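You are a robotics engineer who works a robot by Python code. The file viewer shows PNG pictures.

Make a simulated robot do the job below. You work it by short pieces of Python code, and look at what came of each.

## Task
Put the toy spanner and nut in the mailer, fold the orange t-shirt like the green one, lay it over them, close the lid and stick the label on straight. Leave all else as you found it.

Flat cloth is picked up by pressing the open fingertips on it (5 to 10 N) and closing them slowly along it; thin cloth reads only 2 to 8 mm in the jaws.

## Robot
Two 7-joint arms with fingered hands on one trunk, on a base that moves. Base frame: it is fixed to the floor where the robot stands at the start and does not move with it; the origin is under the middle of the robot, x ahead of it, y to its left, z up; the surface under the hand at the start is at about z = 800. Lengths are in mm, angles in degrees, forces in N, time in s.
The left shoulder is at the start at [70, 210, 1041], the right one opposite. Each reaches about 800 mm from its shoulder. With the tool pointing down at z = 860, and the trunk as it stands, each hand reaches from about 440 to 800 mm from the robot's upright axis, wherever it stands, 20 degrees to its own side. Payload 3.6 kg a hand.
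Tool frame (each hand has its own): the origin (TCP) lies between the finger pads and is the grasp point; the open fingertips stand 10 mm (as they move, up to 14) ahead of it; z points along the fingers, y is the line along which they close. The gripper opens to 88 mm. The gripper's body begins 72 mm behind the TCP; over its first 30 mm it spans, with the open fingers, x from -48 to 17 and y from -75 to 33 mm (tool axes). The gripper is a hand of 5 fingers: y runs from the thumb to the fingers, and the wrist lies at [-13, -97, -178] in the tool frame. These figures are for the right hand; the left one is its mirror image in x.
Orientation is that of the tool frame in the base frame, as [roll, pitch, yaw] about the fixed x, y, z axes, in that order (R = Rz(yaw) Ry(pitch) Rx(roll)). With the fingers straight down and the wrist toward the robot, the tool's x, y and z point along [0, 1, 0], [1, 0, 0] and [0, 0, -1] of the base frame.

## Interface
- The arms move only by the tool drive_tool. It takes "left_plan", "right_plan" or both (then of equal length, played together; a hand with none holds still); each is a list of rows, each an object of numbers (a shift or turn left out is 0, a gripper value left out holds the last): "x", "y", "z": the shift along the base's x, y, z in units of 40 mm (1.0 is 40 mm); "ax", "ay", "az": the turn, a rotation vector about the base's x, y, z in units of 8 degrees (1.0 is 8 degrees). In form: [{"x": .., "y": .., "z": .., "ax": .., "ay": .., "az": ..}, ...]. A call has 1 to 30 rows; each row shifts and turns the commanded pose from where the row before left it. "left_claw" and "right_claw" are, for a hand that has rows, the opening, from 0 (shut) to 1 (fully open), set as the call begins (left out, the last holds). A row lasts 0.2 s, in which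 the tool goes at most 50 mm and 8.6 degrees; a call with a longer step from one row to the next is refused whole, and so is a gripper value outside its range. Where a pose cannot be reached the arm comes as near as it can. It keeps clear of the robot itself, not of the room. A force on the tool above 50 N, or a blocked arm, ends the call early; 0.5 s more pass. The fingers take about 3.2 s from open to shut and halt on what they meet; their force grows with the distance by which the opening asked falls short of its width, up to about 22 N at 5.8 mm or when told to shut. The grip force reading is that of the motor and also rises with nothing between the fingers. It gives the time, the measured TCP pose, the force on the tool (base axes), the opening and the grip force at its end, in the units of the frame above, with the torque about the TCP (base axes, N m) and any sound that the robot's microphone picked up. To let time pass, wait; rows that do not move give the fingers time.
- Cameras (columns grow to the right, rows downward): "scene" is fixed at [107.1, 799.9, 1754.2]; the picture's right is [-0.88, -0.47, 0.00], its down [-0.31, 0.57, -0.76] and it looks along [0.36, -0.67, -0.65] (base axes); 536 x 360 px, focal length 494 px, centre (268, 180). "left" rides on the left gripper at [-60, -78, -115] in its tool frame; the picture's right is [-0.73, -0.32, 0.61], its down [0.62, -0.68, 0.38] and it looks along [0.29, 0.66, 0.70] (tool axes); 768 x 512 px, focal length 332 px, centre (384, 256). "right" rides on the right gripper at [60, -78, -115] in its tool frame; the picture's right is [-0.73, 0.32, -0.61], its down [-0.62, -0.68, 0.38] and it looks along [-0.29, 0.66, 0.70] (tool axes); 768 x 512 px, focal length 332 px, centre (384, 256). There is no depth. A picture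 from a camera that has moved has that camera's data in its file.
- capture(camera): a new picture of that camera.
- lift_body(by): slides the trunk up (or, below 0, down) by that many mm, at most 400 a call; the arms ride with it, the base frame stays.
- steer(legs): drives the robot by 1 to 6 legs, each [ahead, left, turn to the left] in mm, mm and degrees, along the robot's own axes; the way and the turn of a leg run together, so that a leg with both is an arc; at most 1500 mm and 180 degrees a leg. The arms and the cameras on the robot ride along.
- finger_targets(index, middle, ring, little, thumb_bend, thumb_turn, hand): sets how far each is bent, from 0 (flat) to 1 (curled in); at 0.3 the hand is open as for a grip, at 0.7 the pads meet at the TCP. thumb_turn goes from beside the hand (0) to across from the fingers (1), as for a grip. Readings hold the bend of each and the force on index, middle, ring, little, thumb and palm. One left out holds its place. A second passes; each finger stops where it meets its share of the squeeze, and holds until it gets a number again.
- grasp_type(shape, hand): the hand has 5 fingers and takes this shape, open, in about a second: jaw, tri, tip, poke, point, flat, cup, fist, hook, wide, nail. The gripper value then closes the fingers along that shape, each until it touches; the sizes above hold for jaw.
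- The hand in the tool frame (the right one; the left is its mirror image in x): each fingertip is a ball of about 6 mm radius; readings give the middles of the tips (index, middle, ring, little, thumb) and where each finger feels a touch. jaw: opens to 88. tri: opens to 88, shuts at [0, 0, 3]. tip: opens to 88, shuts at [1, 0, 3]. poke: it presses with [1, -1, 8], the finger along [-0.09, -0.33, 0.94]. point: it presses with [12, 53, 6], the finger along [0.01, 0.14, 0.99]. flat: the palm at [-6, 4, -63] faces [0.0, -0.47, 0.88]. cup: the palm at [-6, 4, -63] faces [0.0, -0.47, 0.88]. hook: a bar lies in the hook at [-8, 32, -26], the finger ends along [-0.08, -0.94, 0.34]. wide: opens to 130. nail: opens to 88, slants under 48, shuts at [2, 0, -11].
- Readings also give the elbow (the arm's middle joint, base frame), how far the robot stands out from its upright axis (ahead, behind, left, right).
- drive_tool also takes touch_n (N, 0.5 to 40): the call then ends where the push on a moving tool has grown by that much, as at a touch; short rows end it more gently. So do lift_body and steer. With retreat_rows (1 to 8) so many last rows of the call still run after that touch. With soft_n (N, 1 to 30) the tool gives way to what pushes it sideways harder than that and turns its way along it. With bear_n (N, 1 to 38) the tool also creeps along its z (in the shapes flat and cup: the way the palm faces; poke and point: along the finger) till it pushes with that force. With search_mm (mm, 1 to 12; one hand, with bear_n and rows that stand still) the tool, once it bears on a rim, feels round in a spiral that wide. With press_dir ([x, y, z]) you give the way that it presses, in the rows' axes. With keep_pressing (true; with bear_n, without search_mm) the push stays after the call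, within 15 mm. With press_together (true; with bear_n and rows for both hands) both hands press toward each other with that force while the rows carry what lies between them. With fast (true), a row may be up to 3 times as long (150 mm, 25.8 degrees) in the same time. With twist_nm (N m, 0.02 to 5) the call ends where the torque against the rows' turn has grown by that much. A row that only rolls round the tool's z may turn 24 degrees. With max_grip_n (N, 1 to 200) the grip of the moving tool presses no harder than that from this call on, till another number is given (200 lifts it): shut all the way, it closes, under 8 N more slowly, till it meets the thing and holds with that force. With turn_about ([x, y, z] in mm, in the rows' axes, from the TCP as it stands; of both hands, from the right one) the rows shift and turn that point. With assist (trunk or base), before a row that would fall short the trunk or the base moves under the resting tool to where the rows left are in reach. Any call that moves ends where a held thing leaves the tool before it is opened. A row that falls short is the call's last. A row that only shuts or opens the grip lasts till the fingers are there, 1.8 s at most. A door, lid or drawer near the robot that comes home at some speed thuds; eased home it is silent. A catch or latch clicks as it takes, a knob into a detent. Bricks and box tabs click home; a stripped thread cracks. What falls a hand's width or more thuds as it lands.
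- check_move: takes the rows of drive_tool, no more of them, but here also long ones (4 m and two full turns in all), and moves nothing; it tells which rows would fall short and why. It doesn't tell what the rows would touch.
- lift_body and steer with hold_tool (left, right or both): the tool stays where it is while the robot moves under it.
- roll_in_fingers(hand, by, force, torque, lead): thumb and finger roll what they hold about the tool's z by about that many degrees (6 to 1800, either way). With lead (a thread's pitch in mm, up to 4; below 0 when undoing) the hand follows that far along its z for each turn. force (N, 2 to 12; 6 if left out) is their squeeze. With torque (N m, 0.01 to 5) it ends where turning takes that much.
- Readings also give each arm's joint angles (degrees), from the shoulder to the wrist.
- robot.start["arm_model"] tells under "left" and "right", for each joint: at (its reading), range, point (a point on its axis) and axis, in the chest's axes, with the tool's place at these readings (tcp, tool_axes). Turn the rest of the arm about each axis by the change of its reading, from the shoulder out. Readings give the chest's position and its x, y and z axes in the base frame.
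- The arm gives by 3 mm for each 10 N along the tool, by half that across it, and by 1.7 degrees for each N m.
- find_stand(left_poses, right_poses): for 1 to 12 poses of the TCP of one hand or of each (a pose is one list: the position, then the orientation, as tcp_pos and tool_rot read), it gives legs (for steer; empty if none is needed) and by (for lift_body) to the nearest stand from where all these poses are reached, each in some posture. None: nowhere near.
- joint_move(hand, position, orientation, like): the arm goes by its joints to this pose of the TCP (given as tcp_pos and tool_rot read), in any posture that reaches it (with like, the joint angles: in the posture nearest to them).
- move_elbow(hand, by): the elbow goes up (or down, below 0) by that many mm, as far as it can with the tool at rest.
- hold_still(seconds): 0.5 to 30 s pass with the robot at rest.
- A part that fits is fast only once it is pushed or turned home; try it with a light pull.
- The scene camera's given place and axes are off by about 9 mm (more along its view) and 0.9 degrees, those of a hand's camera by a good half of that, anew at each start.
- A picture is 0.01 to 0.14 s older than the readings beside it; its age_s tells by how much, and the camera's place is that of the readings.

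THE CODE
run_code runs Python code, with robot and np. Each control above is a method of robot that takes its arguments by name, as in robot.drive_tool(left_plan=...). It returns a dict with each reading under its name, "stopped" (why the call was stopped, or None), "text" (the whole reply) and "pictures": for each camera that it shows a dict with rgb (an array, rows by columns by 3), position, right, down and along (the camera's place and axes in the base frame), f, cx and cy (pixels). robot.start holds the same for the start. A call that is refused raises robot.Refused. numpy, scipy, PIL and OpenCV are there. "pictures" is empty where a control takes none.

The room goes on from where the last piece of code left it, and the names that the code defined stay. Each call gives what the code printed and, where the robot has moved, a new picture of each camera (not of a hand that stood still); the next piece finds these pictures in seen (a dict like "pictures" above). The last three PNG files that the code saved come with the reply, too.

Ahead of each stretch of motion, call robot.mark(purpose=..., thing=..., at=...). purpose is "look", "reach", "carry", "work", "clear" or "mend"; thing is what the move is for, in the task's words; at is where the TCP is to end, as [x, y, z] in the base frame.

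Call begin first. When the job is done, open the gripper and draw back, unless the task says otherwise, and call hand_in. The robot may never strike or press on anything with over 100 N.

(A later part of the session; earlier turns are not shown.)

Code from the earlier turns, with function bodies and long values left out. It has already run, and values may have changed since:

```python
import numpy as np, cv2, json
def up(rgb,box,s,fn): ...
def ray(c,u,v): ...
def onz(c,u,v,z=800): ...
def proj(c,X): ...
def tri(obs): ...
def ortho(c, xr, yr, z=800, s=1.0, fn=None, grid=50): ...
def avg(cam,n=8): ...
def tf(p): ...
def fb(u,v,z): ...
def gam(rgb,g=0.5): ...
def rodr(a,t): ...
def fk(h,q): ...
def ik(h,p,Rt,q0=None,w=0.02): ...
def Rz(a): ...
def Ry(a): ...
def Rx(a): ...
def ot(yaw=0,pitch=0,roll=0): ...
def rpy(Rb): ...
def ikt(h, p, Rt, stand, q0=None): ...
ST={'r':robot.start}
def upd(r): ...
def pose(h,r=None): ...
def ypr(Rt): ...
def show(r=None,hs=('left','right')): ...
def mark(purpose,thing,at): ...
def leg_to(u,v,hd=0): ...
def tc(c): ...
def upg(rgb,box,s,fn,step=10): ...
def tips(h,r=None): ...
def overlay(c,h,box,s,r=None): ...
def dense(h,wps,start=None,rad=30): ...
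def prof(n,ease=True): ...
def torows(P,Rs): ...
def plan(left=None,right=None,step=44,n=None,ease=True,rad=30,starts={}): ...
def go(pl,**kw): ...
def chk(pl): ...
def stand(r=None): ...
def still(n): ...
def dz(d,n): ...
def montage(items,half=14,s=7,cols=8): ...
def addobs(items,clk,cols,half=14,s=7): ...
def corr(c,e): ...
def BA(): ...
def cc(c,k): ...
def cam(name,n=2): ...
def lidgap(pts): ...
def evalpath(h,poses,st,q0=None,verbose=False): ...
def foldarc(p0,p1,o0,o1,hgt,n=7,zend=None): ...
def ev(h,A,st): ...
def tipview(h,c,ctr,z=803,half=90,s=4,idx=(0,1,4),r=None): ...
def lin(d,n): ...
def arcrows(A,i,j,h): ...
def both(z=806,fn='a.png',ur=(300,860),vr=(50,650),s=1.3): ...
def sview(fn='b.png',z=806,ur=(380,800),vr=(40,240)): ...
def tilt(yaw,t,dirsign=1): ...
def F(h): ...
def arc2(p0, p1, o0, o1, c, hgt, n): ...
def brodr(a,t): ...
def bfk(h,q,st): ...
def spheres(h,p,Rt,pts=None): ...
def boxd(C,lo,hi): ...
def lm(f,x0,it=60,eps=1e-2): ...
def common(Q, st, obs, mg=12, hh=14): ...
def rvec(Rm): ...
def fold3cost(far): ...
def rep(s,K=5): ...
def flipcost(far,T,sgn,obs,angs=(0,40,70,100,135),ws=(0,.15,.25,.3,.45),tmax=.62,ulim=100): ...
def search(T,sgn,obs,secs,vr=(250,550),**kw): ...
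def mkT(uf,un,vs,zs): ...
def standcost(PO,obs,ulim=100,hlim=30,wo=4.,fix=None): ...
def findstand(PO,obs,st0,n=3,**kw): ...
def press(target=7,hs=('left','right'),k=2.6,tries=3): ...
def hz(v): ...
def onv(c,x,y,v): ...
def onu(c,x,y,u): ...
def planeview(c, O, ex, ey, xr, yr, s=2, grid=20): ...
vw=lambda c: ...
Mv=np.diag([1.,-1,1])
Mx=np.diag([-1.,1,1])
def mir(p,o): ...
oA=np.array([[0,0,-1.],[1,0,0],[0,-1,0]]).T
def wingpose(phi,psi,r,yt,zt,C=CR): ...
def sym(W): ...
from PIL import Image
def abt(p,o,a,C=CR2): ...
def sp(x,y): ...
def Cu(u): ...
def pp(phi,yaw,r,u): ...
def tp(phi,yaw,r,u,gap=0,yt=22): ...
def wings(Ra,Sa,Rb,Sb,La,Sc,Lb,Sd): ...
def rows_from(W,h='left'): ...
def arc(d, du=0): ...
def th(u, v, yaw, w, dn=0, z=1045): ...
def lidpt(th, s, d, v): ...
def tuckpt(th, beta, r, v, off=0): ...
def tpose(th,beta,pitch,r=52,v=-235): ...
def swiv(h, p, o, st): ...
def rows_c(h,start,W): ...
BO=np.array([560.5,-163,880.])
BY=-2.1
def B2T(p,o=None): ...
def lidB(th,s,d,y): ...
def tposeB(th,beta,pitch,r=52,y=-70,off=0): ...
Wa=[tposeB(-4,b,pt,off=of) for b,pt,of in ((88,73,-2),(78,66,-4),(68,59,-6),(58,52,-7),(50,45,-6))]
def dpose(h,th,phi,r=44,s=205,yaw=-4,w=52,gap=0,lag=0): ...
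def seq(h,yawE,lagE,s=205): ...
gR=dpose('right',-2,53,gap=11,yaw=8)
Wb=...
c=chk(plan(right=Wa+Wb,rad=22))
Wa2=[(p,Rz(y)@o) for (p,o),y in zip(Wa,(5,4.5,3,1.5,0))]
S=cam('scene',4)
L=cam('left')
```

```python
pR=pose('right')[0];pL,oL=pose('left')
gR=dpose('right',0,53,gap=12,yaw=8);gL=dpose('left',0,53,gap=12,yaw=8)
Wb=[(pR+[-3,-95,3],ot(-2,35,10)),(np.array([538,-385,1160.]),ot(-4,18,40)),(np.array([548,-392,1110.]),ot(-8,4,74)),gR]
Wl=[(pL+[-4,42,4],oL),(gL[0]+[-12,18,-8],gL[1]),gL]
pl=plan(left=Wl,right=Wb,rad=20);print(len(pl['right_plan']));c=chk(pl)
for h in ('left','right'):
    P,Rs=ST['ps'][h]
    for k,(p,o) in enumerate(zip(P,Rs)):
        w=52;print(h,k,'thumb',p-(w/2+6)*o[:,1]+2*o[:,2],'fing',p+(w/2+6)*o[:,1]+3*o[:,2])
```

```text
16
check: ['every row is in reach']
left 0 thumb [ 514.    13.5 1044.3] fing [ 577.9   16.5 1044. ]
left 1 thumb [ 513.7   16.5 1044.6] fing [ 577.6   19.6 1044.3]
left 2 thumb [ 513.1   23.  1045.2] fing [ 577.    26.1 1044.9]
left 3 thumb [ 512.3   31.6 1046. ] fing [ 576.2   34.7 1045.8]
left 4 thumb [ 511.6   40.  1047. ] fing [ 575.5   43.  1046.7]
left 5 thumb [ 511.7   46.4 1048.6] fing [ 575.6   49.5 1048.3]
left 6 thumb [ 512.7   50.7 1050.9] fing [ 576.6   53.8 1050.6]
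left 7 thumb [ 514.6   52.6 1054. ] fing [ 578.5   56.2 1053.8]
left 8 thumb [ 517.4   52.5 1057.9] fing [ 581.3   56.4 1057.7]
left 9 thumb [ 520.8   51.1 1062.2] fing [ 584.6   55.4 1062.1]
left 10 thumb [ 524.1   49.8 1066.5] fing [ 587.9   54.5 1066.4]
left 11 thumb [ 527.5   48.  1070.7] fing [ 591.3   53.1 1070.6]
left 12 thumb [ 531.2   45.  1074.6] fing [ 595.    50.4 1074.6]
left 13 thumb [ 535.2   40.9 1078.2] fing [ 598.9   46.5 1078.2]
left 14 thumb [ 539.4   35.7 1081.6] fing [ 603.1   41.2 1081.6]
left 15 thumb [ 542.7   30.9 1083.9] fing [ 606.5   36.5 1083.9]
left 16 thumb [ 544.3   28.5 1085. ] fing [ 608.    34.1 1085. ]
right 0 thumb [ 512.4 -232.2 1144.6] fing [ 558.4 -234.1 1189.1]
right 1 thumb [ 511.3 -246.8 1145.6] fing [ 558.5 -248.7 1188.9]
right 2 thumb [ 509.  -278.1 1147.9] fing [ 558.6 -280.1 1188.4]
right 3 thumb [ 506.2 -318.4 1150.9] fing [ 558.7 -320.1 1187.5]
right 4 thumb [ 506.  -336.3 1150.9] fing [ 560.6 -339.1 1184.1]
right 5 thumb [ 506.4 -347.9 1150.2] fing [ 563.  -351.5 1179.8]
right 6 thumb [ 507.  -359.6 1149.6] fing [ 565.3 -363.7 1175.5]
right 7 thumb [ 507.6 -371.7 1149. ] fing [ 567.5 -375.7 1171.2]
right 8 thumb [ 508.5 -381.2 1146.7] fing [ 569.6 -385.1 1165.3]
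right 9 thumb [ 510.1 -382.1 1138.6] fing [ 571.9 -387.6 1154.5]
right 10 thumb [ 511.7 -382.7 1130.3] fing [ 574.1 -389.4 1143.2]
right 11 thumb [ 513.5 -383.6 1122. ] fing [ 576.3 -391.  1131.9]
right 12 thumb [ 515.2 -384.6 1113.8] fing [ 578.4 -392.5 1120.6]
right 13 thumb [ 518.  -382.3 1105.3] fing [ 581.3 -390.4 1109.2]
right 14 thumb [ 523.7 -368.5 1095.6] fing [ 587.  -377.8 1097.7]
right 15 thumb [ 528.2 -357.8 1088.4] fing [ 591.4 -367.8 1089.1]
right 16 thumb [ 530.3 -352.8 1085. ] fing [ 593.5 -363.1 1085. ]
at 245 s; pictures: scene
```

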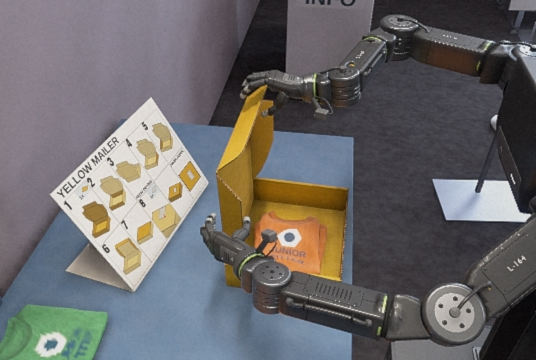

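```python
mark('reach','the lid with its side wings',gR[0])
r=go(pl,left_claw=0.59)
print(tips('left'),tips('right'))
S=cam('scene',4);L=cam('left');R=cam('right')
upg(S['rgb'],(170,50,380,320),4,'a_scene.png');
```

```text
t 249.2 stopped: None stand [-137.8 -162.3    0.1 1221.2] []
  left [ 575.    32.9 1085.2] ypr [  5.7   0.3 -89.9] F [-3.8 -1.3 -9. ] w 53.0 gf 0.1 jaw ff [0.1, 0.0, 0.0, 0.0, 0.0, 0.1] q [ 56.  32. -40.  48. 139. -44.   1.] el [ 165.   193.2 1089. ]
  right [ 561.8 -360.4 1085.1] ypr [-10.   -0.2  90.2] F [-0.6 -2.6  0.4] w 51.5 gf 0.1 jaw ff [0.1, 0.0, 0.1, 0.0, 0.0, 0.0] q [ 52.  38. -43.  61. 142. -33.   4.] el [ 140.7 -546.1 1080. ]
  >> ["left joints allow a turn about the tool's z of: [20.0, -60.0]", "right joints allow a turn about the tool's z of: [80.0, -40.0]"]
[[ 606.4   33.  1091. ]
 [ 606.9   33.3 1076.3]
 [ 607.8   35.4 1062.3]
 [ 608.5   47.1 1049.9]
 [ 543.2   26.9 1084.8]] [[ 593.9 -363.6 1089.8]
 [ 593.8 -363.5 1076. ]
 [ 594.5 -366.4 1061.7]
 [ 593.7 -376.  1049.3]
 [ 530.2 -352.5 1085.5]]
at 249 s; pictures: scene, right, left, a_scene.png
```

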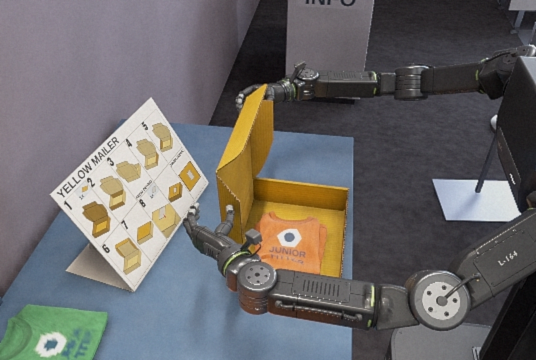

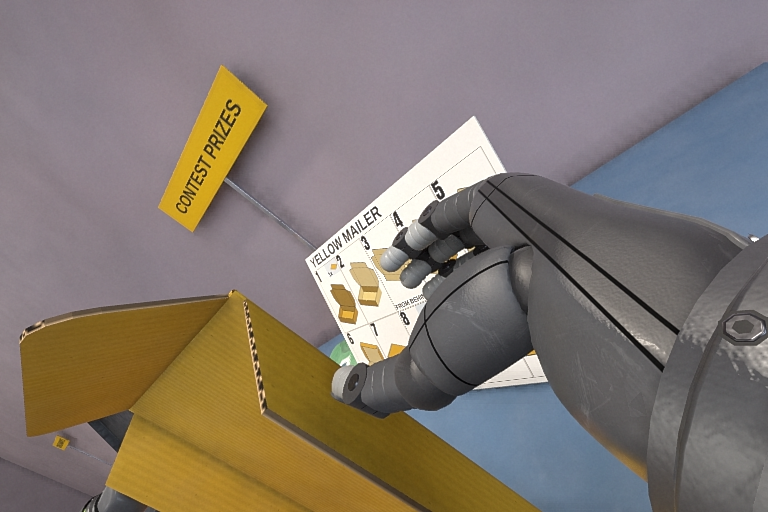

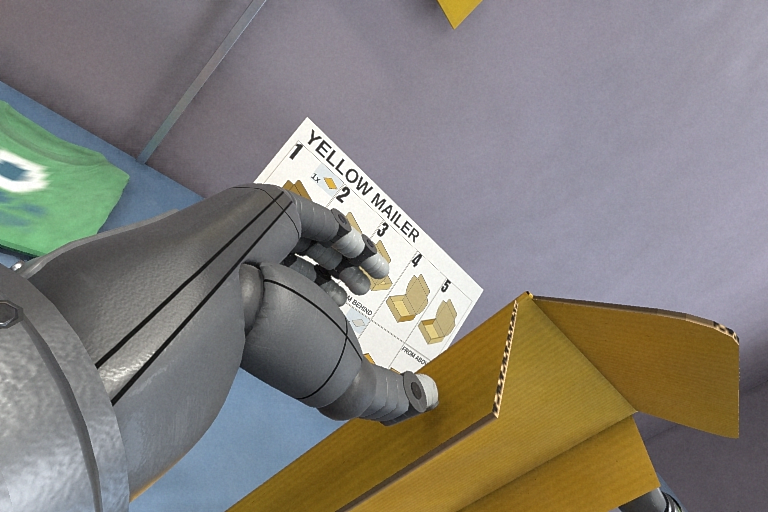

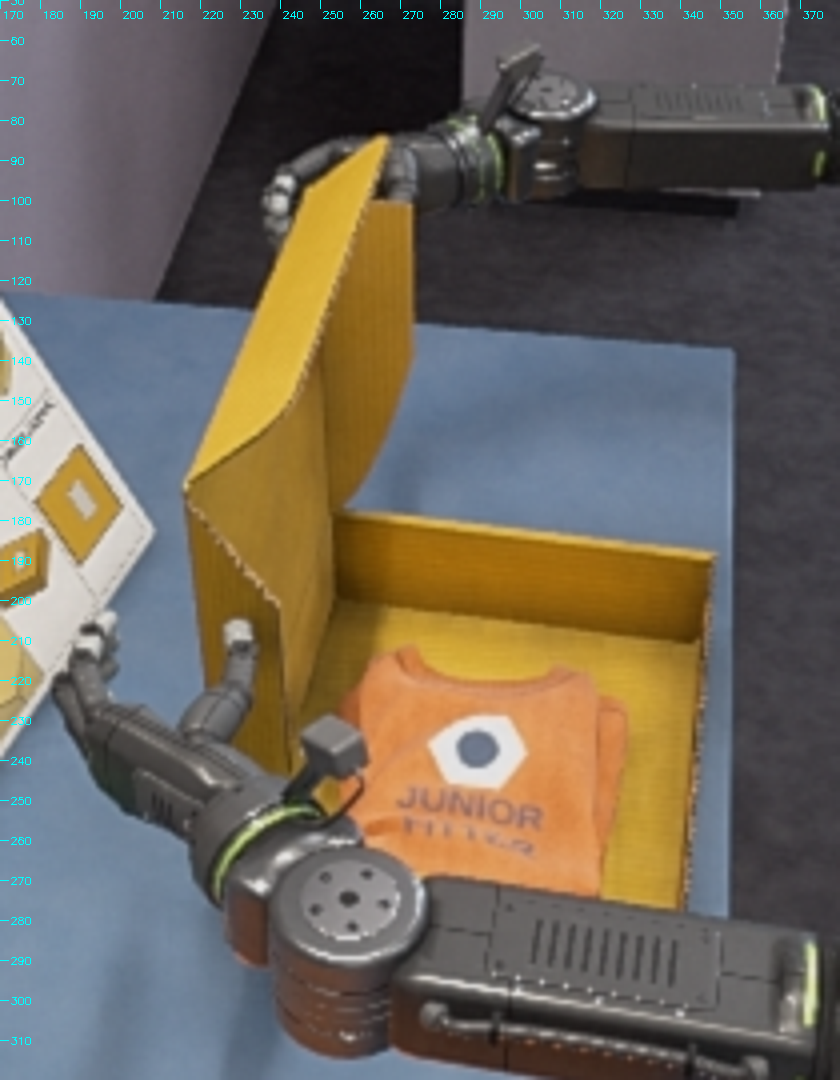

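```python
def T2Bx(P): return Rz(BY).T@(np.array(P,float)-BO)
a=tri([(L,529,293),(R,131,411),(S,*sp(186,486))]);b=tri([(R,234,291),(L,636,412)])
print(a,T2Bx(a[0]));print(b,T2Bx(b[0]))
a=tri([(L,496,416),(R,107,484),(S,*sp(281,605))]);b=tri([(R,264,412),(L,659,487),(S,*sp(412,205))])
print(a,T2Bx(a[0]));print(b,T2Bx(b[0]))
def seq1(h): return [dpose(h,-2,53,yaw=8,gap=1),dpose(h,-2,66,yaw=6),dpose(h,-2,80,yaw=3.5),dpose(h,-1.5,94,yaw=1),dpose(h,0,108,yaw=-2)]
def seq2(h,thE=66,yawE=-12,lagE=8): return [dpose(h,t,108,yaw=-2+(yawE+2)*t/66,w=44,lag=lagE*t/66) for t in np.linspace(0,thE,12)[1:]]
c=chk(plan(left=seq1('left')+seq2('left'),right=seq1('right')+seq2('right'),n=26,ease=False,rad=4))
```

```text
(array([ 575. ,  -18. , 1137.5]), [array([-1.5,  3. ]), array([-1.3, -1.8]), array([0. , 0.4])]) [  9.2 145.4 257.5]
(array([ 561.8, -311.8, 1138.2]), [array([1.2, 0.9]), array([ 0.7, -0.4])]) [   6.7 -148.7  258.2]
(array([ 521.6,   26.6, 1107.5]), [array([-1.3,  0.7]), array([-1. ,  1.4]), array([-0.6, -0.4])]) [-45.8 188.1 227.5]
(array([ 506. , -347.3, 1107.9]), [array([-0.7,  5.7]), array([-0.6, -1. ]), array([-0.2, -0.4])]) [ -47.7 -186.2  227.9]
check: ['every row is in reach']
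at 249 s; pictures: scene
```

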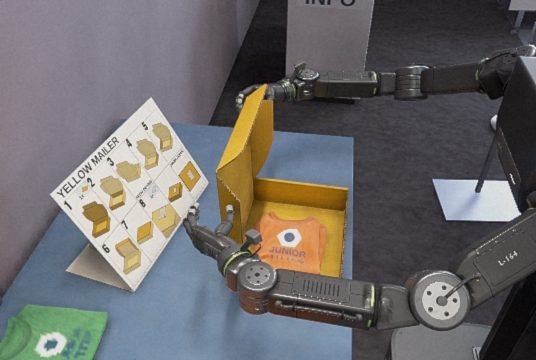

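```python
mark('work','the lid with its side wings',seq1('right')[-1][0])
r=go(plan(left=seq1('left'),right=seq1('right'),n=8,ease=False,rad=4))
print([T2Bx(t) for t in tips('left')],[T2Bx(t) for t in tips('right')])
for h in ('left','right'):print([l for l in ST['r']['text'].split('\n') if l.startswith(h+'_touch')])
S=cam('scene',4);L=cam('left');R=cam('right')
upg(S['rgb'],(170,50,380,320),4,'a_scene.png');
```

```text
t 251.4 stopped: None stand [-137.3 -162.1    0.1 1221.2] []
  left [ 553.4  -17.7 1085.4] ypr [ -4.2  -0.2 -90. ] F [-3.5  2.2 -8.5] w 52.7 gf 0.1 jaw ff [0.1, 0.0, 0.0, 0.0, 3.6, 0.0] q [ 57.  28. -41.  48. 137. -51.   2.] el [ 173.1  177.5 1088. ]
  right [ 542.8 -307.  1084.8] ypr [ 0.1  0.1 90.2] F [-1.1 -5.6  1. ] w 54.2 gf 0.0 jaw ff [0.0, 0.1, 0.1, 0.0, 3.2, 0.0] q [ 53.  34. -44.  60. 140. -40.   4.] el [ 152.6 -528.  1078. ]
  >> ["left joints allow a turn about the tool's z of: [20.0, -60.0]", "right joints allow a turn about the tool's z of: [80.0, -40.0]"]
[array([ 18.7, 140.8, 210.9]), array([ 19.2, 141. , 196.2]), array([ 20.2, 143. , 182.2]), array([ 22.4, 154.4, 169.8]), array([-44.8, 143.4, 205.3])] [array([  19.6, -140.9,  209.7]), array([  19.6, -140.8,  195.9]), array([  21. , -143.5,  181.6]), array([  22.2, -153.1,  169.2]), array([ -45.2, -142.5,  204.9])]
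['left_touch: [-, -, -, -, [-0.8, -32.9, 8.5]]']
['right_touch: [-, -, -, -, [0.9, -34.8, 8.6]]']
at 252 s; pictures: scene, right, left, a_scene.png
```

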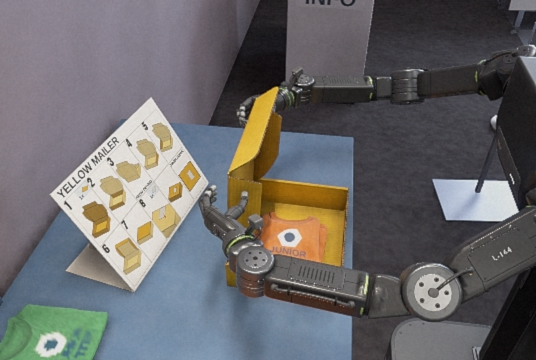

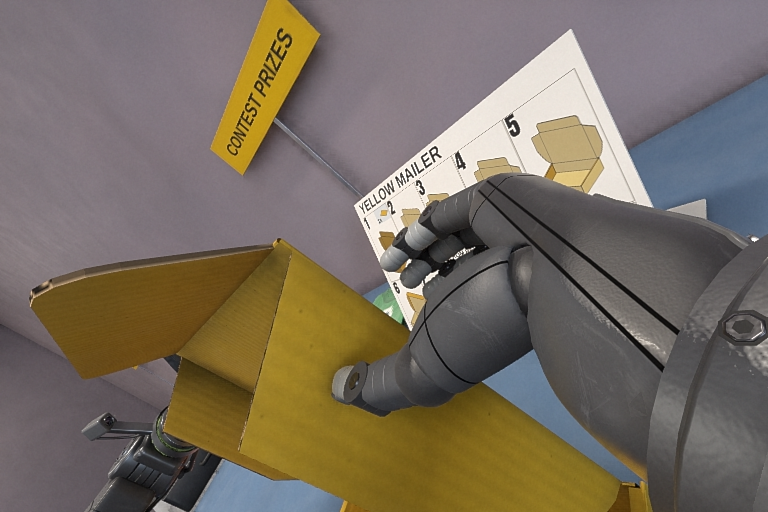

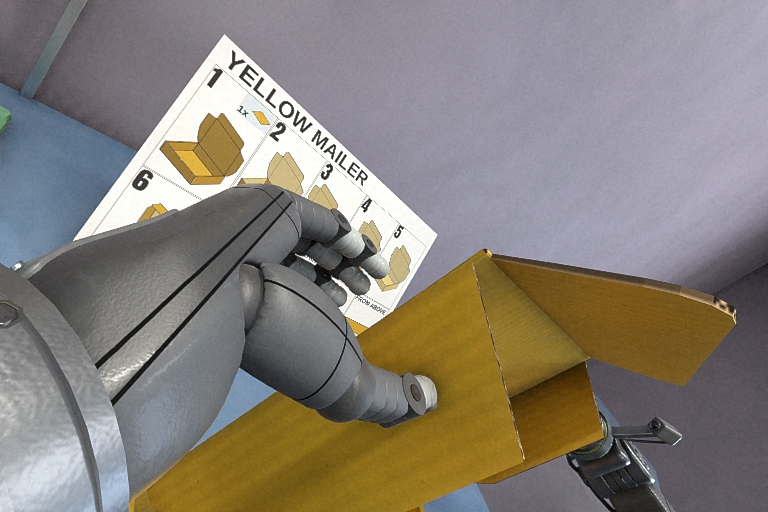

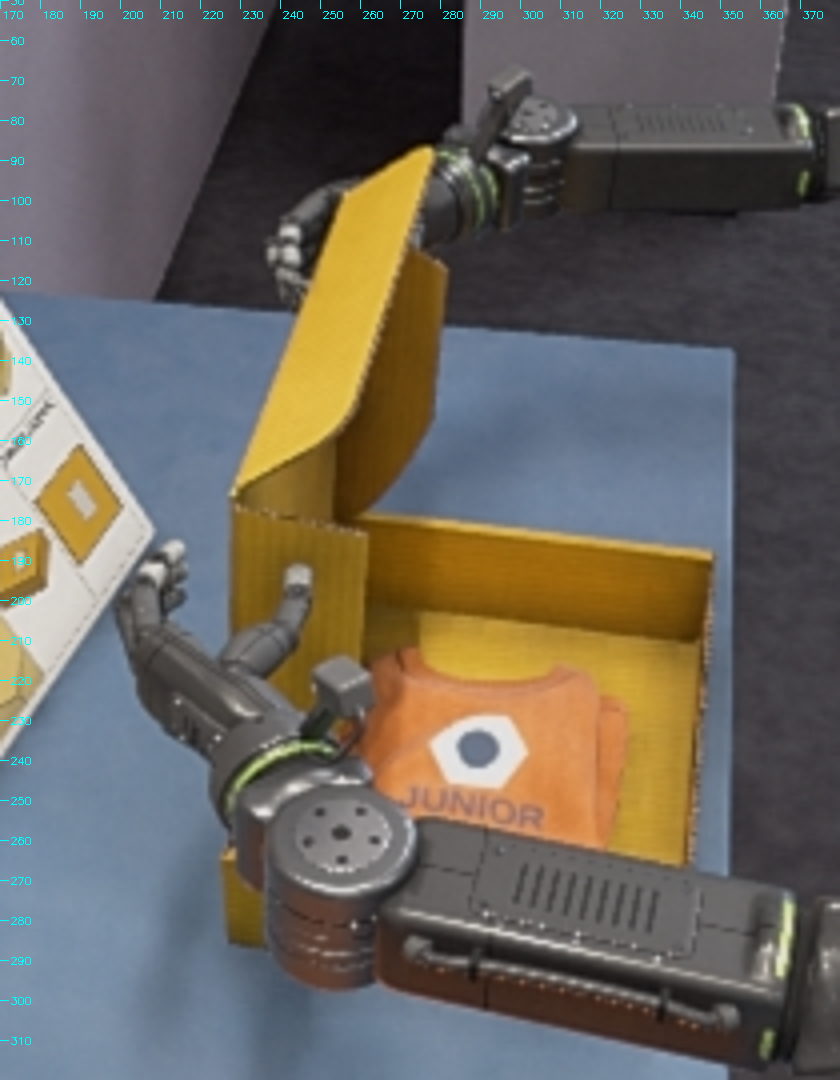

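```python
a=tri([(L,487,250),(R,178,355),(S,*sp(233,492))]);b=tri([(R,278,239),(L,589,358)])
print(T2Bx(a[0]),T2Bx(b[0]))
a=tri([(L,525,459),(R,165,432),(S,*sp(366,535))]);b=tri([(R,238,452),(L,604,438),(S,*sp(447,268))])
print(a[1],T2Bx(a[0]),b[1],T2Bx(b[0]))
sl,sr=seq2('left'),seq2('right')
mark('work','the lid',sr[-1][0])
r=go(rows_from(dict(left=sl[:5],right=sr[:5])),left_claw=0.5,right_claw=0.5)
for h in ('left','right'):print([l for l in ST['r']['text'].split('\n') if l.startswith(h+'_touch')])
S=cam('scene',4);L=cam('left');R=cam('right')
upg(S['rgb'],(170,50,380,320),4,'a_scene.png');
```

```text
[-15.  145.8 257.5] [ -16.1 -147.3  258.2]
[array([-5.1, -1.9]), array([-1.2,  0.1]), array([ 0.4, -0.3])] [-77.6 124.2 222.6] [array([-0.9,  0.5]), array([-0.6, -0.2]), array([ 0. , -0.1])] [ -80.1 -124.4  223.7]
t 253.3 stopped: None stand [-138.5 -162.3    0.1 1221.8] []
  left [ 450.1  -18.7 1048.5] ypr [ -9.2  26.4 -86.9] F [-2.4 -0.8 -5.2] w 36.6 gf 3.4 jaw ff [2.0, 0.8, 0.5, 0.3, 3.0, 0.1] q [ 34.  31. -24.  69. 142. -56. -29.] el [  99.6  194.6 1013. ]
  right [ 440.  -299.1 1048.3] ypr [ 5.  26.3 86.7] F [ 0.5 -4.3  2. ] w 37.2 gf 7.2 jaw ff [2.5, 0.6, 0.0, 0.0, 2.9, 0.1] q [ 28.  31. -21.  78. 139. -49. -27.] el [  76.8 -522.8  998. ]
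  >> ["left joints allow a turn about the tool's z of: [30.0, -120.0]", "right joints allow a turn about the tool's z of: [130.0, -40.0]"]
['left_touch: [[-5.0, 20.6, 4.2], [8.8, 20.3, 3.1], [22.8, 20.2, -0.2], [36.4, 18.3, -10.8], [1.2, -21.8, 9.0]]']
['right_touch: [[5.7, 20.6, 4.0], [-8.4, 21.9, 2.7], -, -, [-1.2, -22.2, 8.4]]']
at 253 s; pictures: scene, right, left, a_scene.png
```

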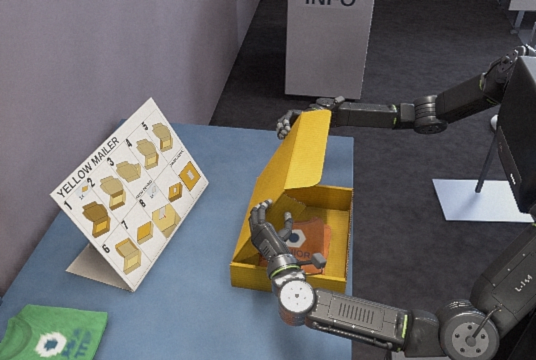

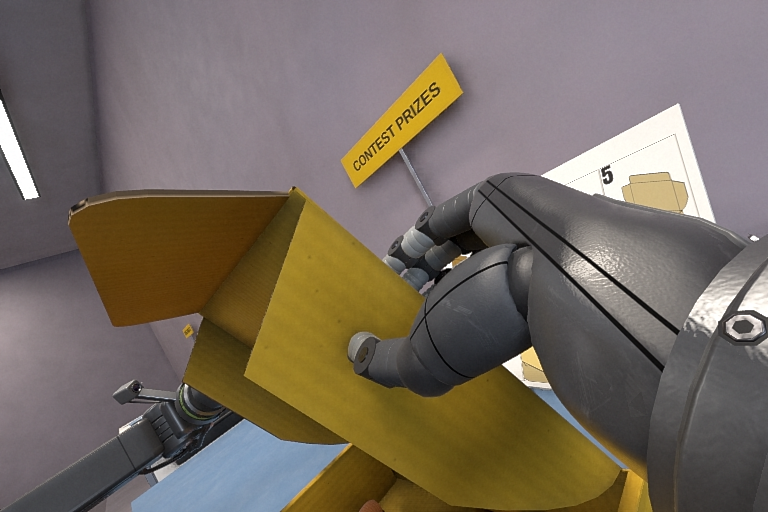

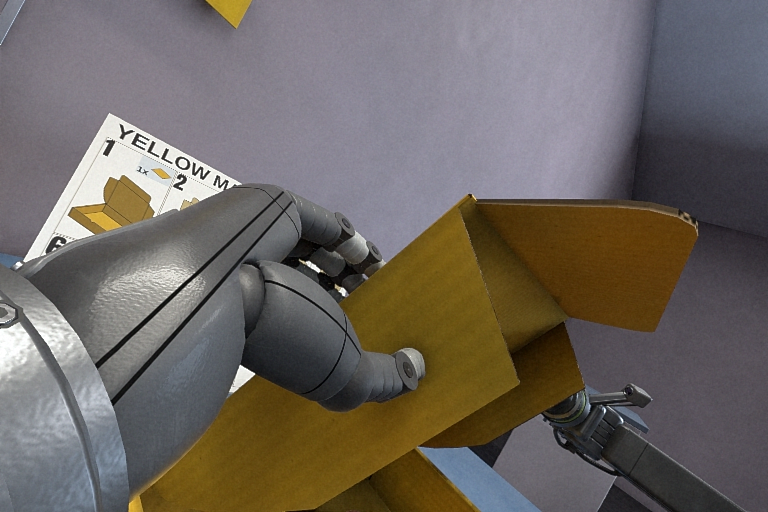

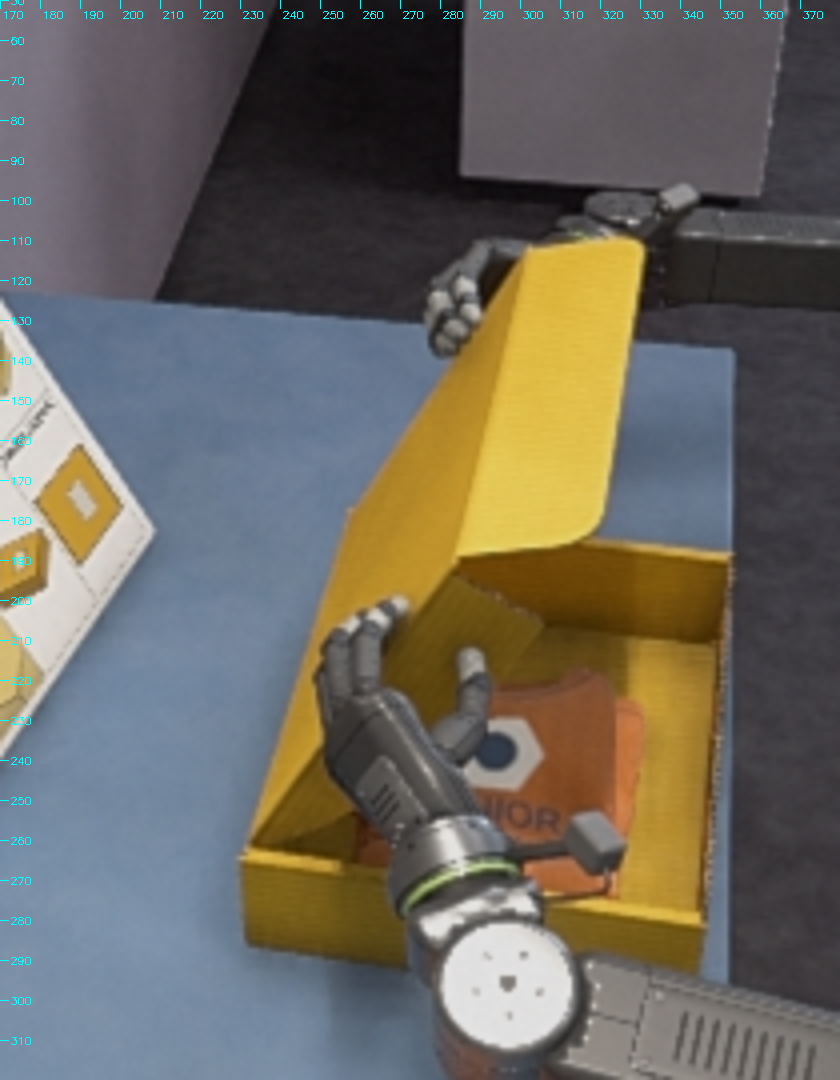

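```python
print('back-left bottom',onz(S,*sp(247,945),800.5),'top',onz(S,*sp(240,857),879))
print('front-left top',onz(S,*sp(704,919),879),'front-right top',onz(S,*sp(734,553),879),'front-left bottom',onz(S,*sp(698,980),815))
a=tri([(L,471,196),(R,200,314),(S,*sp(456,557))]);b=tri([(R,294,188),(L,569,317),(S,*sp(527,248))])
print(a,b)
a=tri([(L,519,383),(R,183,382),(S,*sp(543,622))]);b=tri([(R,246,375),(L,584,388)])
print(a,b)
print(tips('left'),tips('right'))
```

```text
back-left bottom [556.9  -1.8 800.5] top [557.6  -3.2 879. ]
front-left top [294.3   4.6 879. ] front-right top [ 279.8 -308.4  879. ] front-left bottom [291.3  -2.5 815. ]
(array([ 440.4,  -12.7, 1111.8]), [array([-1.6,  4.3]), array([-1.5, -1.9]), array([-0.3,  0.5])]) (array([ 428.3, -301.8, 1112.5]), [array([-1.2,  2.5]), array([-2.1, -0.4]), array([ 0.5, -0.6])])
(array([ 395.5,  -34.5, 1055.5]), [array([-3. ,  0.4]), array([-0.8, -0.1]), array([ 0.2, -0.2])]) (array([ 383.9, -283.3, 1055.7]), [array([ 0. , -0.7]), array([-0. ,  0.3])])
[[ 469.9  -25.6 1064.2]
 [ 476.1  -25.3 1052.4]
 [ 483.5  -22.  1039.5]
 [ 488.6  -12.9 1027.4]
 [ 431.5  -17.2 1039.3]] [[ 460.7 -294.  1062.6]
 [ 467.5 -293.8 1051.1]
 [ 474.7 -297.5 1039.2]
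 [ 482.9 -307.2 1029. ]
 [ 420.6 -298.8 1038.6]]
at 253 s; pictures: none, as the robot has not moved
```

```python
H0=np.array([548.5,-161,880.]);Y0=-2.2;TH0=26.2
H1=np.array([580.5,-161.5,880.]);Y1=0.
def lidframe(H,Y,th): return H,Rz(Y)@Ry(-th)
def carry(h,th,f,lag=0,dy=0):
    p,o=GP[h];Ha,Qa=lidframe(H0,Y0,TH0);pl_=Qa.T@(p-Ha);ol=Qa.T@o
    ol=Ry(lag)@Rz(dy if h=='left' else -dy)@ol
    Hb,Qb=lidframe(H0+(H1-H0)*f,Y0+(Y1-Y0)*f,th);return Hb+Qb@pl_,Qb@ol
GP={h:pose(h) for h in ('left','right')}
def closeW(h,thE,lagE,dyE,N=10):
    out=[]
    for k in range(1,N+1):
        t=k/N;f=np.clip((t-.1)/.8,0,1);out.append(carry(h,TH0+(thE-TH0)*t,f,lagE*t,dyE*t))
    return out
for thE,lagE,dyE in ((68,0,0),(68,3,-4),(68,6,-6),(66,6,-6)):
    pl=rows_from({h:closeW(h,thE,lagE,dyE) for h in GP});print(thE,lagE,dyE);c=chk(pl)
print(closeW('left',68,3,-4)[-1][0],ypr(closeW('left',68,3,-4)[-1][1]))
```

```text
68 0 0
check: ['left hand would fall short: row 9, 10 (row 9: joint 5, 6 at its end (1 is at the shoulder); short by 6.0 mm and 2.0 degrees; the last pose is in reach with the trunk moved by -50.0 mm; with assist the robot looks for a place from which the rows are in reach)', 'right hand would fall short: row 9, 10 (row 9: joint 5, 6 at its end (1 is at the shoulder); short by 5.0 mm and 2.0 degrees; the last pose is in reach with the trunk moved by -50.0 mm; with assist the robot looks for a place from which the rows are in reach)']
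68 3 -4
check: ['left hand would fall short: row 10 (row 10: joint 5, 6 at its end (1 is at the shoulder); short by 14.0 mm and 4.0 degrees; the last pose is in reach with the trunk moved by -50.0 mm; with assist the robot looks for a place from which the rows are in reach)', 'right hand would fall short: row 10 (row 10: joint 5, 6 at its end (1 is at the shoulder); short by 14.0 mm and 4.0 degrees; the last pose is in reach with the trunk moved by -50.0 mm; with assist the robot looks for a place from which the rows are in reach)']
68 6 -6
check: ['left hand would fall short: row 10 (row 10: joint 5, 6 at its end (1 is at the shoulder); short by 6.0 mm and 2.0 degrees; the last pose is in reach with the trunk moved by -50.0 mm; with assist the robot looks for a place from which the rows are in reach)', 'right hand would fall short: row 10 (row 10: joint 5, 6 at its end (1 is at the shoulder); short by 6.0 mm and 1.0 degrees; the last pose is in reach with the trunk moved by -50.0 mm; with assist the robot looks for a place from which the rows are in reach)']
66 6 -6
check: ['every row is in reach']
[390.8 -23.  936.4] [-23.6  63.5 -68.8]
at 253 s; pictures: scene
```

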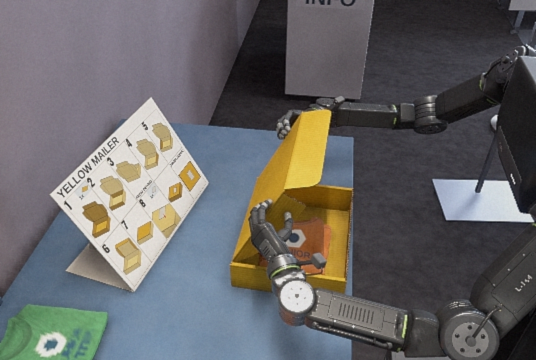

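```python
BO=H1.copy();BY=0.
for z in (1221,1165):
  st=np.array([-138,-162,0,z],float);print(z)
  for h in GP: print('  close',evalpath(h,closeW(h,68,0,-2)[-3:],st,q0=np.array(ST['r'][h+'_joint angles']),verbose=True))
  print('  stop',evalpath('left',[B2T([2,50,4],ot(0,8,-45))],st,q0=np.array([60,40,-70,80,110,-50,30.]),verbose=True))
  print('  front',evalpath('right',[B2T([-250,-20,165],ot(0,10,10)),B2T([-235,-20,90],ot(0,30,0)),B2T([-245,-20,0],ot(0,35,0))],st,q0=np.array([0,10,-45,115,-50,-58,40.]),verbose=True))
```

```text
1221
    [398. -22. 963.] [ 30.  23. -23.  52. 150. -81. -76.] 0.1 el [ 96. 160. 987.] gap 184
    [395. -23. 950.] [ 33.  28. -38.  49. 164. -81. -87.] 4.0 el [ 104.  175. 1001.] gap 188
    [391. -23. 936.] [ 32.  28. -38.  50. 164. -81. -92.] 12.2 el [ 98. 177. 998.] gap 195
  close (np.float64(12.2), array([ 96.,  46., 109.,  47.,   0.,   0.,  80.]), 184)
    [ 397. -303.  964.] [ 29.  23. -21.  53. 149. -80. -76.] 0.0 el [  92. -485.  985.] gap 185
    [ 396. -304.  950.] [ 34.  28. -38.  49. 164. -81. -87.] 4.2 el [ 104. -500. 1002.] gap 187
    [ 391. -304.  937.] [ 32.  28. -38.  50. 164. -81. -92.] 12.3 el [  98. -502.  998.] gap 194
  close (np.float64(12.3), array([ 95.,  46., 109.,  47.,   0.,   0.,  80.]), 185)
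    [ 582. -112.  884.] [ 58.  11. -56.  33. 102. -26.  -7.] 0.0 el [ 197.   82. 1071.] gap 0
  stop (np.float64(0.0), array([112.,  34.,  91.,  31.,  62.,  55., 165.]), 0)
    [ 330. -182. 1045.] [  3. -23. -23. 131. -24. -81.   7.] 43.5 el [ -27. -242.  945.] gap 249
    [ 346. -182.  970.] [  1.  -7. -33. 123. -36. -67.  25.] 0.0 el [ -41. -319.  919.] gap 236
    [ 336. -182.  880.] [ -4.   4. -39. 112. -49. -52.  50.] 0.0 el [ -67. -377.  913.] gap 246
  front (np.float64(43.5), array([ 62.,   0., 108.,  13., 115.,   0., 122.]), 236)
1165
    [398. -22. 963.] [ 27.  24. -15.  66. 144. -74. -65.] 0.0 el [ 83. 167. 926.] gap 184
    [395. -23. 950.] [ 28.  25. -18.  62. 148. -77. -73.] 0.0 el [ 87. 168. 929.] gap 187
    [391. -23. 936.] [ 29.  25. -22.  58. 151. -80. -80.] 0.0 el [ 92. 170. 933.] gap 191
  close (np.float64(0.0), array([ 93.,  47., 125.,  56.,  13.,   1.,  92.]), 184)
    [ 397. -303.  964.] [ 26.  24. -14.  67. 143. -74. -65.] 0.0 el [  80. -491.  924.] gap 185
    [ 396. -304.  950.] [ 28.  25. -18.  62. 148. -77. -72.] 0.0 el [  88. -493.  930.] gap 186
    [ 391. -304.  937.] [ 29.  26. -22.  58. 151. -81. -80.] 0.0 el [  92. -495.  934.] gap 191
  close (np.float64(0.0), array([ 92.,  47., 125.,  56.,  13.,   0.,  92.]), 185)
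    [ 582. -112.  884.] [ 63.  19. -67.  48.  94. -25.  17.] 0.0 el [ 201.  124. 1039.] gap 0
  stop (np.float64(0.0), array([107.,  42.,  80.,  46.,  70.,  56., 155.]), 0)
    [ 330. -182. 1045.] [  6. -23. -25. 134. -25. -81.   8.] 69.2 el [ -13. -241.  893.] gap 246
    [ 346. -182.  970.] [  5. -14. -32. 128. -36. -75.  15.] 0.0 el [ -21. -283.  875.] gap 236
    [ 336. -182.  880.] [ -3.   0. -37. 121. -44. -58.  38.] 0.0 el [ -63. -355.  858.] gap 246
  front (np.float64(69.2), array([ 63.,   0., 110.,  10., 120.,   0., 134.]), 236)
at 253 s; pictures: none, as the robot has not moved
```

```python
for thE,lagE,dyE in ((66,3,-6),(65,3,-6),(65,4,-6),(64,3,-5)):
    WW={h:closeW(h,thE,lagE,dyE) for h in GP};pl=rows_from(WW);print(thE,lagE,dyE);c=chk(pl)
    if 'every row' in c['text']:break
mark('work','the lid',WW['right'][-1][0])
if 'every row' in c['text']: r=go(pl)
for h in ('left','right'):print([l for l in ST['r']['text'].split('\n') if l.startswith(h+'_touch')])
print(tips('left'),tips('right'))
S=cam('scene',4);L=cam('left');R=cam('right')
upg(S['rgb'],(170,50,380,320),4,'a_scene.png');
```

```text
66 3 -6
check: ['left hand would fall short: row 10 (row 10: joint 5, 6 at its end (1 is at the shoulder); short by 5.0 mm and 1.0 degrees; the last pose is in reach with the trunk moved by -50.0 mm; with assist the robot looks for a place from which the rows are in reach)', 'right hand would fall short: row 10 (row 10: joint 5, 6 at its end (1 is at the shoulder); short by 5.0 mm and 1.0 degrees; the last pose is in reach with the trunk moved by -50.0 mm; with assist the robot looks for a place from which the rows are in reach)']
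65 3 -6
check: ['every row is in reach']
t 255.3 stopped: stopped in row 4 (left hand): the held thing left the tool; the commanded pose is now the measured one stand [-138.9 -162.     0.1 1221.8] []
  left [ 421.3  -17.8 1019. ] ypr [-12.3  38.2 -83.3] F [-3.6  0.  -4.8] w 45.3 gf 0.0 jaw ff [0.0, 0.0, 0.0, 0.0, 1.8, 0.0] q [ 29.  28. -20.  66. 143. -65. -44.] el [ 86.6 182.4 994. ]
  right [ 414.5 -300.  1020. ] ypr [ 9.4 38.5 83. ] F [ 0.3 -4.6  3.1] w 33.2 gf 0.7 jaw ff [0.9, 0.5, 0.3, 0.0, 2.0, 0.0] q [ 24.  27. -16.  73. 140. -60. -43.] el [  68.5 -504.8  982. ]
  >> ["left joints allow a turn about the tool's z of: [20.0, -140.0]", "right joints allow a turn about the tool's z of: [150.0, -20.0]", 'stopped in row 4 (left hand): the held thing left the tool; the commanded pose is now the measured one']
['left_touch: [-, -, -, -, [0.2, -26.9, 7.8]]']
['right_touch: [[4.9, 17.9, 4.0], [-9.2, 16.9, 3.8], -, -, [-2.0, -23.5, 8.4]]']
[[ 439.5  -25.4 1040.1]
 [ 448.   -25.7 1029.4]
 [ 457.   -23.2 1019.1]
 [ 468.5  -13.8 1009.9]
 [ 397.6  -15.7  999.5]] [[ 428.  -294.1 1037.5]
 [ 436.5 -294.3 1026.1]
 [ 446.7 -295.9 1016.1]
 [ 452.3 -308.5 1004. ]
 [ 396.  -300.4 1006.3]]
at 255 s; pictures: scene, right, left, a_scene.png
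```

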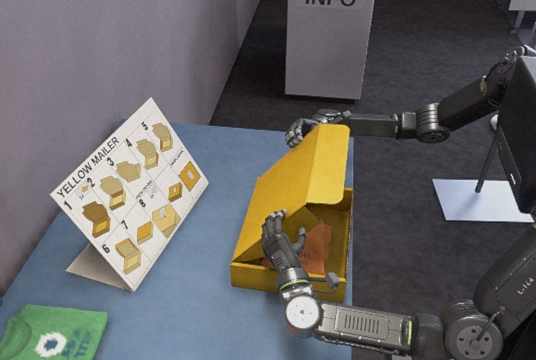

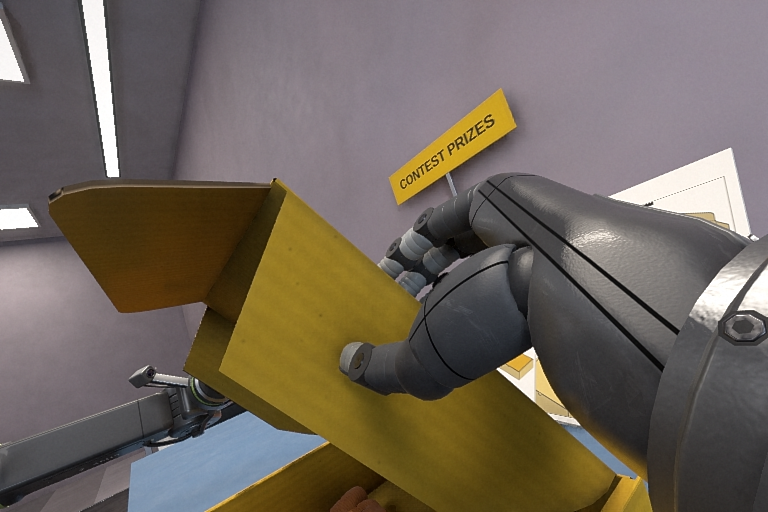

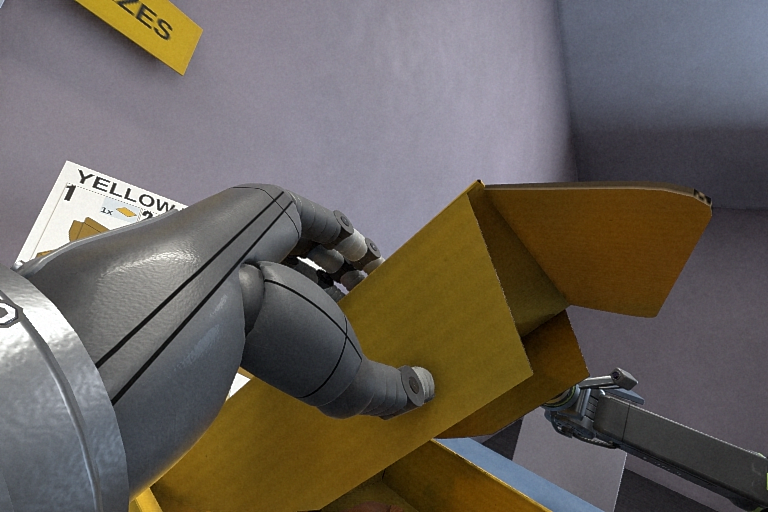

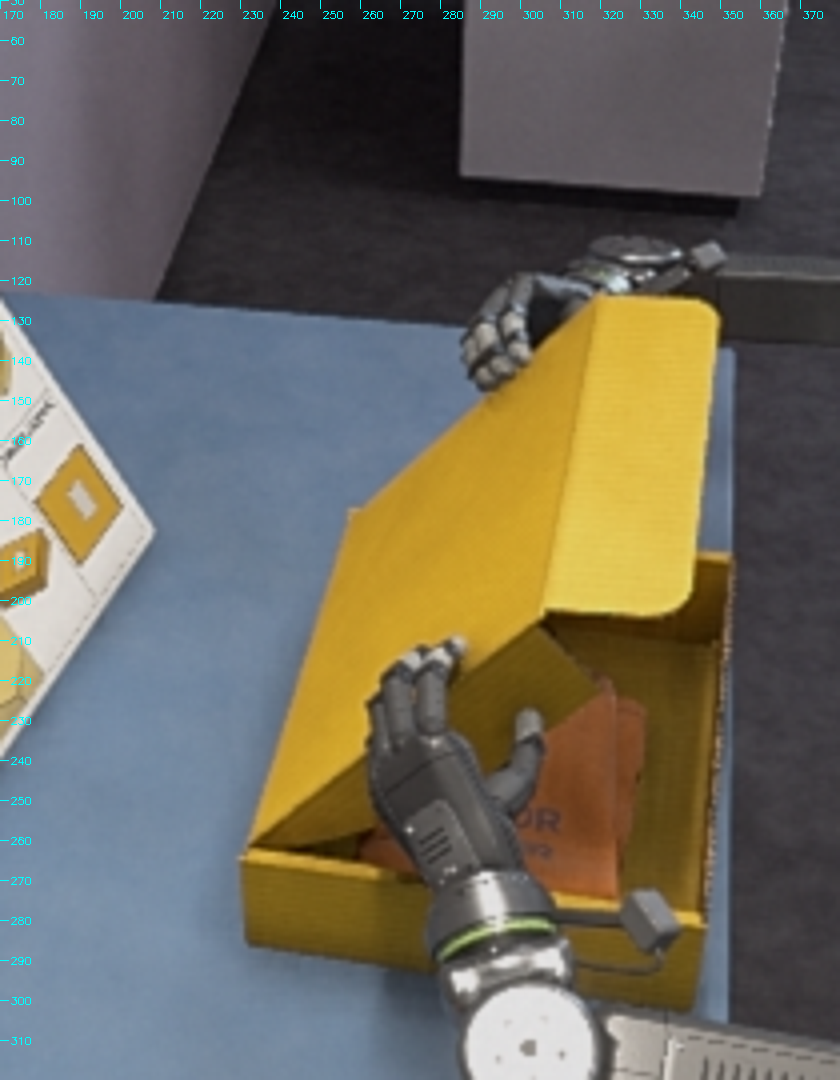

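```python
print('back-left bottom',onz(S,*sp(247,945),800.5),'top',onz(S,*sp(240,857),879))
print('front-left top',onz(S,*sp(705,919),879),'front-right top',onz(S,*sp(734,553),879),'front-left bottom',onz(S,*sp(695,1007),800.5))
a=tri([(L,480,181),(R,202,301),(S,*sp(545,611))]);b=tri([(R,276,179),(L,571,305),(S,*sp(597,295))])
print(a,b)
K=(a[0]+b[0])/2;TH0=np.degrees(np.arctan2(548.5-K[0],K[2]-880));print(K,TH0)
a=tri([(L,533,374),(R,184,370),(S,*sp(608,688))]);b=tri([(R,220,368),(L,589,375)])
print(a,b)
BO=np.array([548.5,-161,880.]);BY=-2.2
def T2L(P,th): return Ry(-th).T@T2Bx(P)
for h in ('left','right'):print(h,[T2L(t,TH0) for t in tips(h)])
print(T2L(a[0],TH0),T2L(b[0],TH0))
```

```text
back-left bottom [556.9  -1.8 800.5] top [557.6  -3.2 879. ]
front-left top [293.8   4.5 879. ] front-right top [ 279.8 -308.4  879. ] front-left bottom [291.4   5.8 800.5]
(array([ 395.2,   -8.9, 1085.8]), [array([-0.2,  1.7]), array([-1. , -0.5]), array([-0.5,  0.1])]) (array([ 383.3, -299. , 1085.4]), [array([-2.2,  3.5]), array([-3.2, -0.2]), array([ 0.9, -0.8])])
[ 389.3 -154.  1085.6] 37.75480054145158
(array([ 361.2,  -27.1, 1019.7]), [array([-1.3,  1.4]), array([-2.7,  0.5]), array([-0.9, -0.3])]) (array([ 349.1, -291. , 1020.9]), [array([ 0.2, -2.1]), array([0.1, 0.7])])
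left [array([  7.8, 131.3, 196.5]), array([  7.9, 131.3, 182.8]), array([  8.6, 134.2, 169.2]), array([ 11.9, 144.1, 155.1]), array([-50.4, 139.4, 190.2])]
right [array([   5.3, -137.7,  195.1]), array([   5. , -137.5,  180.9]), array([   7. , -138.7,  166.7]), array([   4.4, -151.1,  153.4]), array([ -38.9, -145.2,  189.9])]
[-66.5 126.7 228.3] [ -67.3 -137.5  230.3]
at 255 s; pictures: none, as the robot has not moved
```

```python
def fpose(h,th,yaw,lag=0,s=190.5,yf=134,w=44,df=6.3):
    o=Ry(-(th-lag))@Rz(yaw)@oA;p=lidB(th,s,-df,yf)-(w/2+6)*o[:,1]-3*o[:,2]
    if h=='right':p=p*[1,-1,1];o=Mv@o@Mx
    return B2T(p,o)
for h in GP:
    w_=fpose(h,TH0,-9,1);print(w_[0],ypr(w_[1]),pose(h)[0],ypr(pose(h)[1]))
for thE,lagE,yE in ((66,3,-12),(65,3,-12),(65,4,-13),(64,4,-13)):
    WW={h:[fpose(h,TH0+(thE-TH0)*t,-9+(yE+9)*t,1+(lagE-1)*t,yf=134-1.5*t) for t in np.linspace(0,1,8)[1:]] for h in GP};pl=rows_from(WW);print(thE,lagE,yE);c=chk(pl)
    if 'every row' in c['text']:break
mark('work','the lid',WW['right'][-1][0])
if 'every row' in c['text']: r=go(pl,right_claw=0.5)
for h in ('left','right'):print([l for l in ST['r']['text'].split('\n') if l.startswith(h+'_touch')])
for h in ('left','right'):print(h,[T2L(t,thE) for t in tips(h)])
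S=cam('scene',4);L=cam('left');R=cam('right')
upg(S['rgb'],(200,100,410,340),4,'a_scene.png');
```

```text
[ 420.6  -14.6 1018.2] [-13.4  36.2 -83.3] [ 421.3  -17.8 1019. ] [-12.3  38.2 -83.3]
[ 409.7 -297.1 1018.2] [ 9.  36.2 83.3] [ 414.5 -300.  1020. ] [ 9.4 38.5 83. ]
66 3 -12
check: ['left hand would fall short: row 7 (row 7: joint 5, 6 at its end (1 is at the shoulder); short by 9.0 mm and 3.0 degrees; the last pose is in reach with the trunk moved by -50.0 mm; with assist the robot looks for a place from which the rows are in reach)']
65 3 -12
check: ['left hand would fall short: row 7 (row 7: joint 5, 6 at its end (1 is at the shoulder); short by 6.0 mm and 2.0 degrees; the last pose is in reach with the trunk moved by -50.0 mm; with assist the robot looks for a place from which the rows are in reach)']
65 4 -13
check: ['left hand would fall short: row 7 (row 7: joint 5, 6 at its end (1 is at the shoulder); short by 3.0 mm and 1.0 degrees; another posture of the arm reaches the last pose; with assist the robot looks for a place from which the rows are in reach)']
64 4 -13
check: ['every row is in reach']
t 257.2 stopped: None stand [-138.9 -162.2    0.1 1221.4] []
  left [372.2 -13.1 945.9] ypr [-27.4  57.7 -68.3] F [-2.   0.1 -4.9] w 44.6 gf 0.1 jaw ff [0.0, 0.1, 0.0, 0.0, 2.0, 0.0] q [ 33.  33. -42.  54. 164. -81. -83.] el [  92.4  198.4 1008. ]
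  right [ 361.7 -296.5  946.7] ypr [22.7 57.9 68.2] F [ 0.7 -5.7  5.6] w 33.5 gf 1.0 jaw ff [0.4, 0.9, 1.6, 1.7, 1.7, 0.1] q [ 19.  22. -12.  65. 138. -78. -72.] el [  50.1 -482.2  961. ]
  >> ["left joints allow a turn about the tool's z of: [0.0, -180.0]", "right joints allow a turn about the tool's z of: [190.0, 0.0]"]
['left_touch: [-, -, -, -, [-1.2, -26.8, 6.9]]']
['right_touch: [[5.4, 16.8, 3.6], [-9.6, 18.1, 3.7], [-24.2, 19.6, 2.1], [-34.3, 17.8, -5.8], [1.2, -25.0, 9.0]]']
left [array([  6.6, 131.7, 195.6]), array([  5.6, 131.6, 181.9]), array([  5.5, 134.3, 168.3]), array([  8.4, 143.8, 153.9]), array([-49.7, 145.1, 194.6])]
right [array([   1.6, -134.8,  196.2]), array([   1.7, -134.2,  182.4]), array([   0.9, -136.9,  167.5]), array([  -1.6, -147.9,  156.1]), array([ -42.8, -146. ,  193.6])]
at 257 s; pictures: scene, right, left, a_scene.png
```

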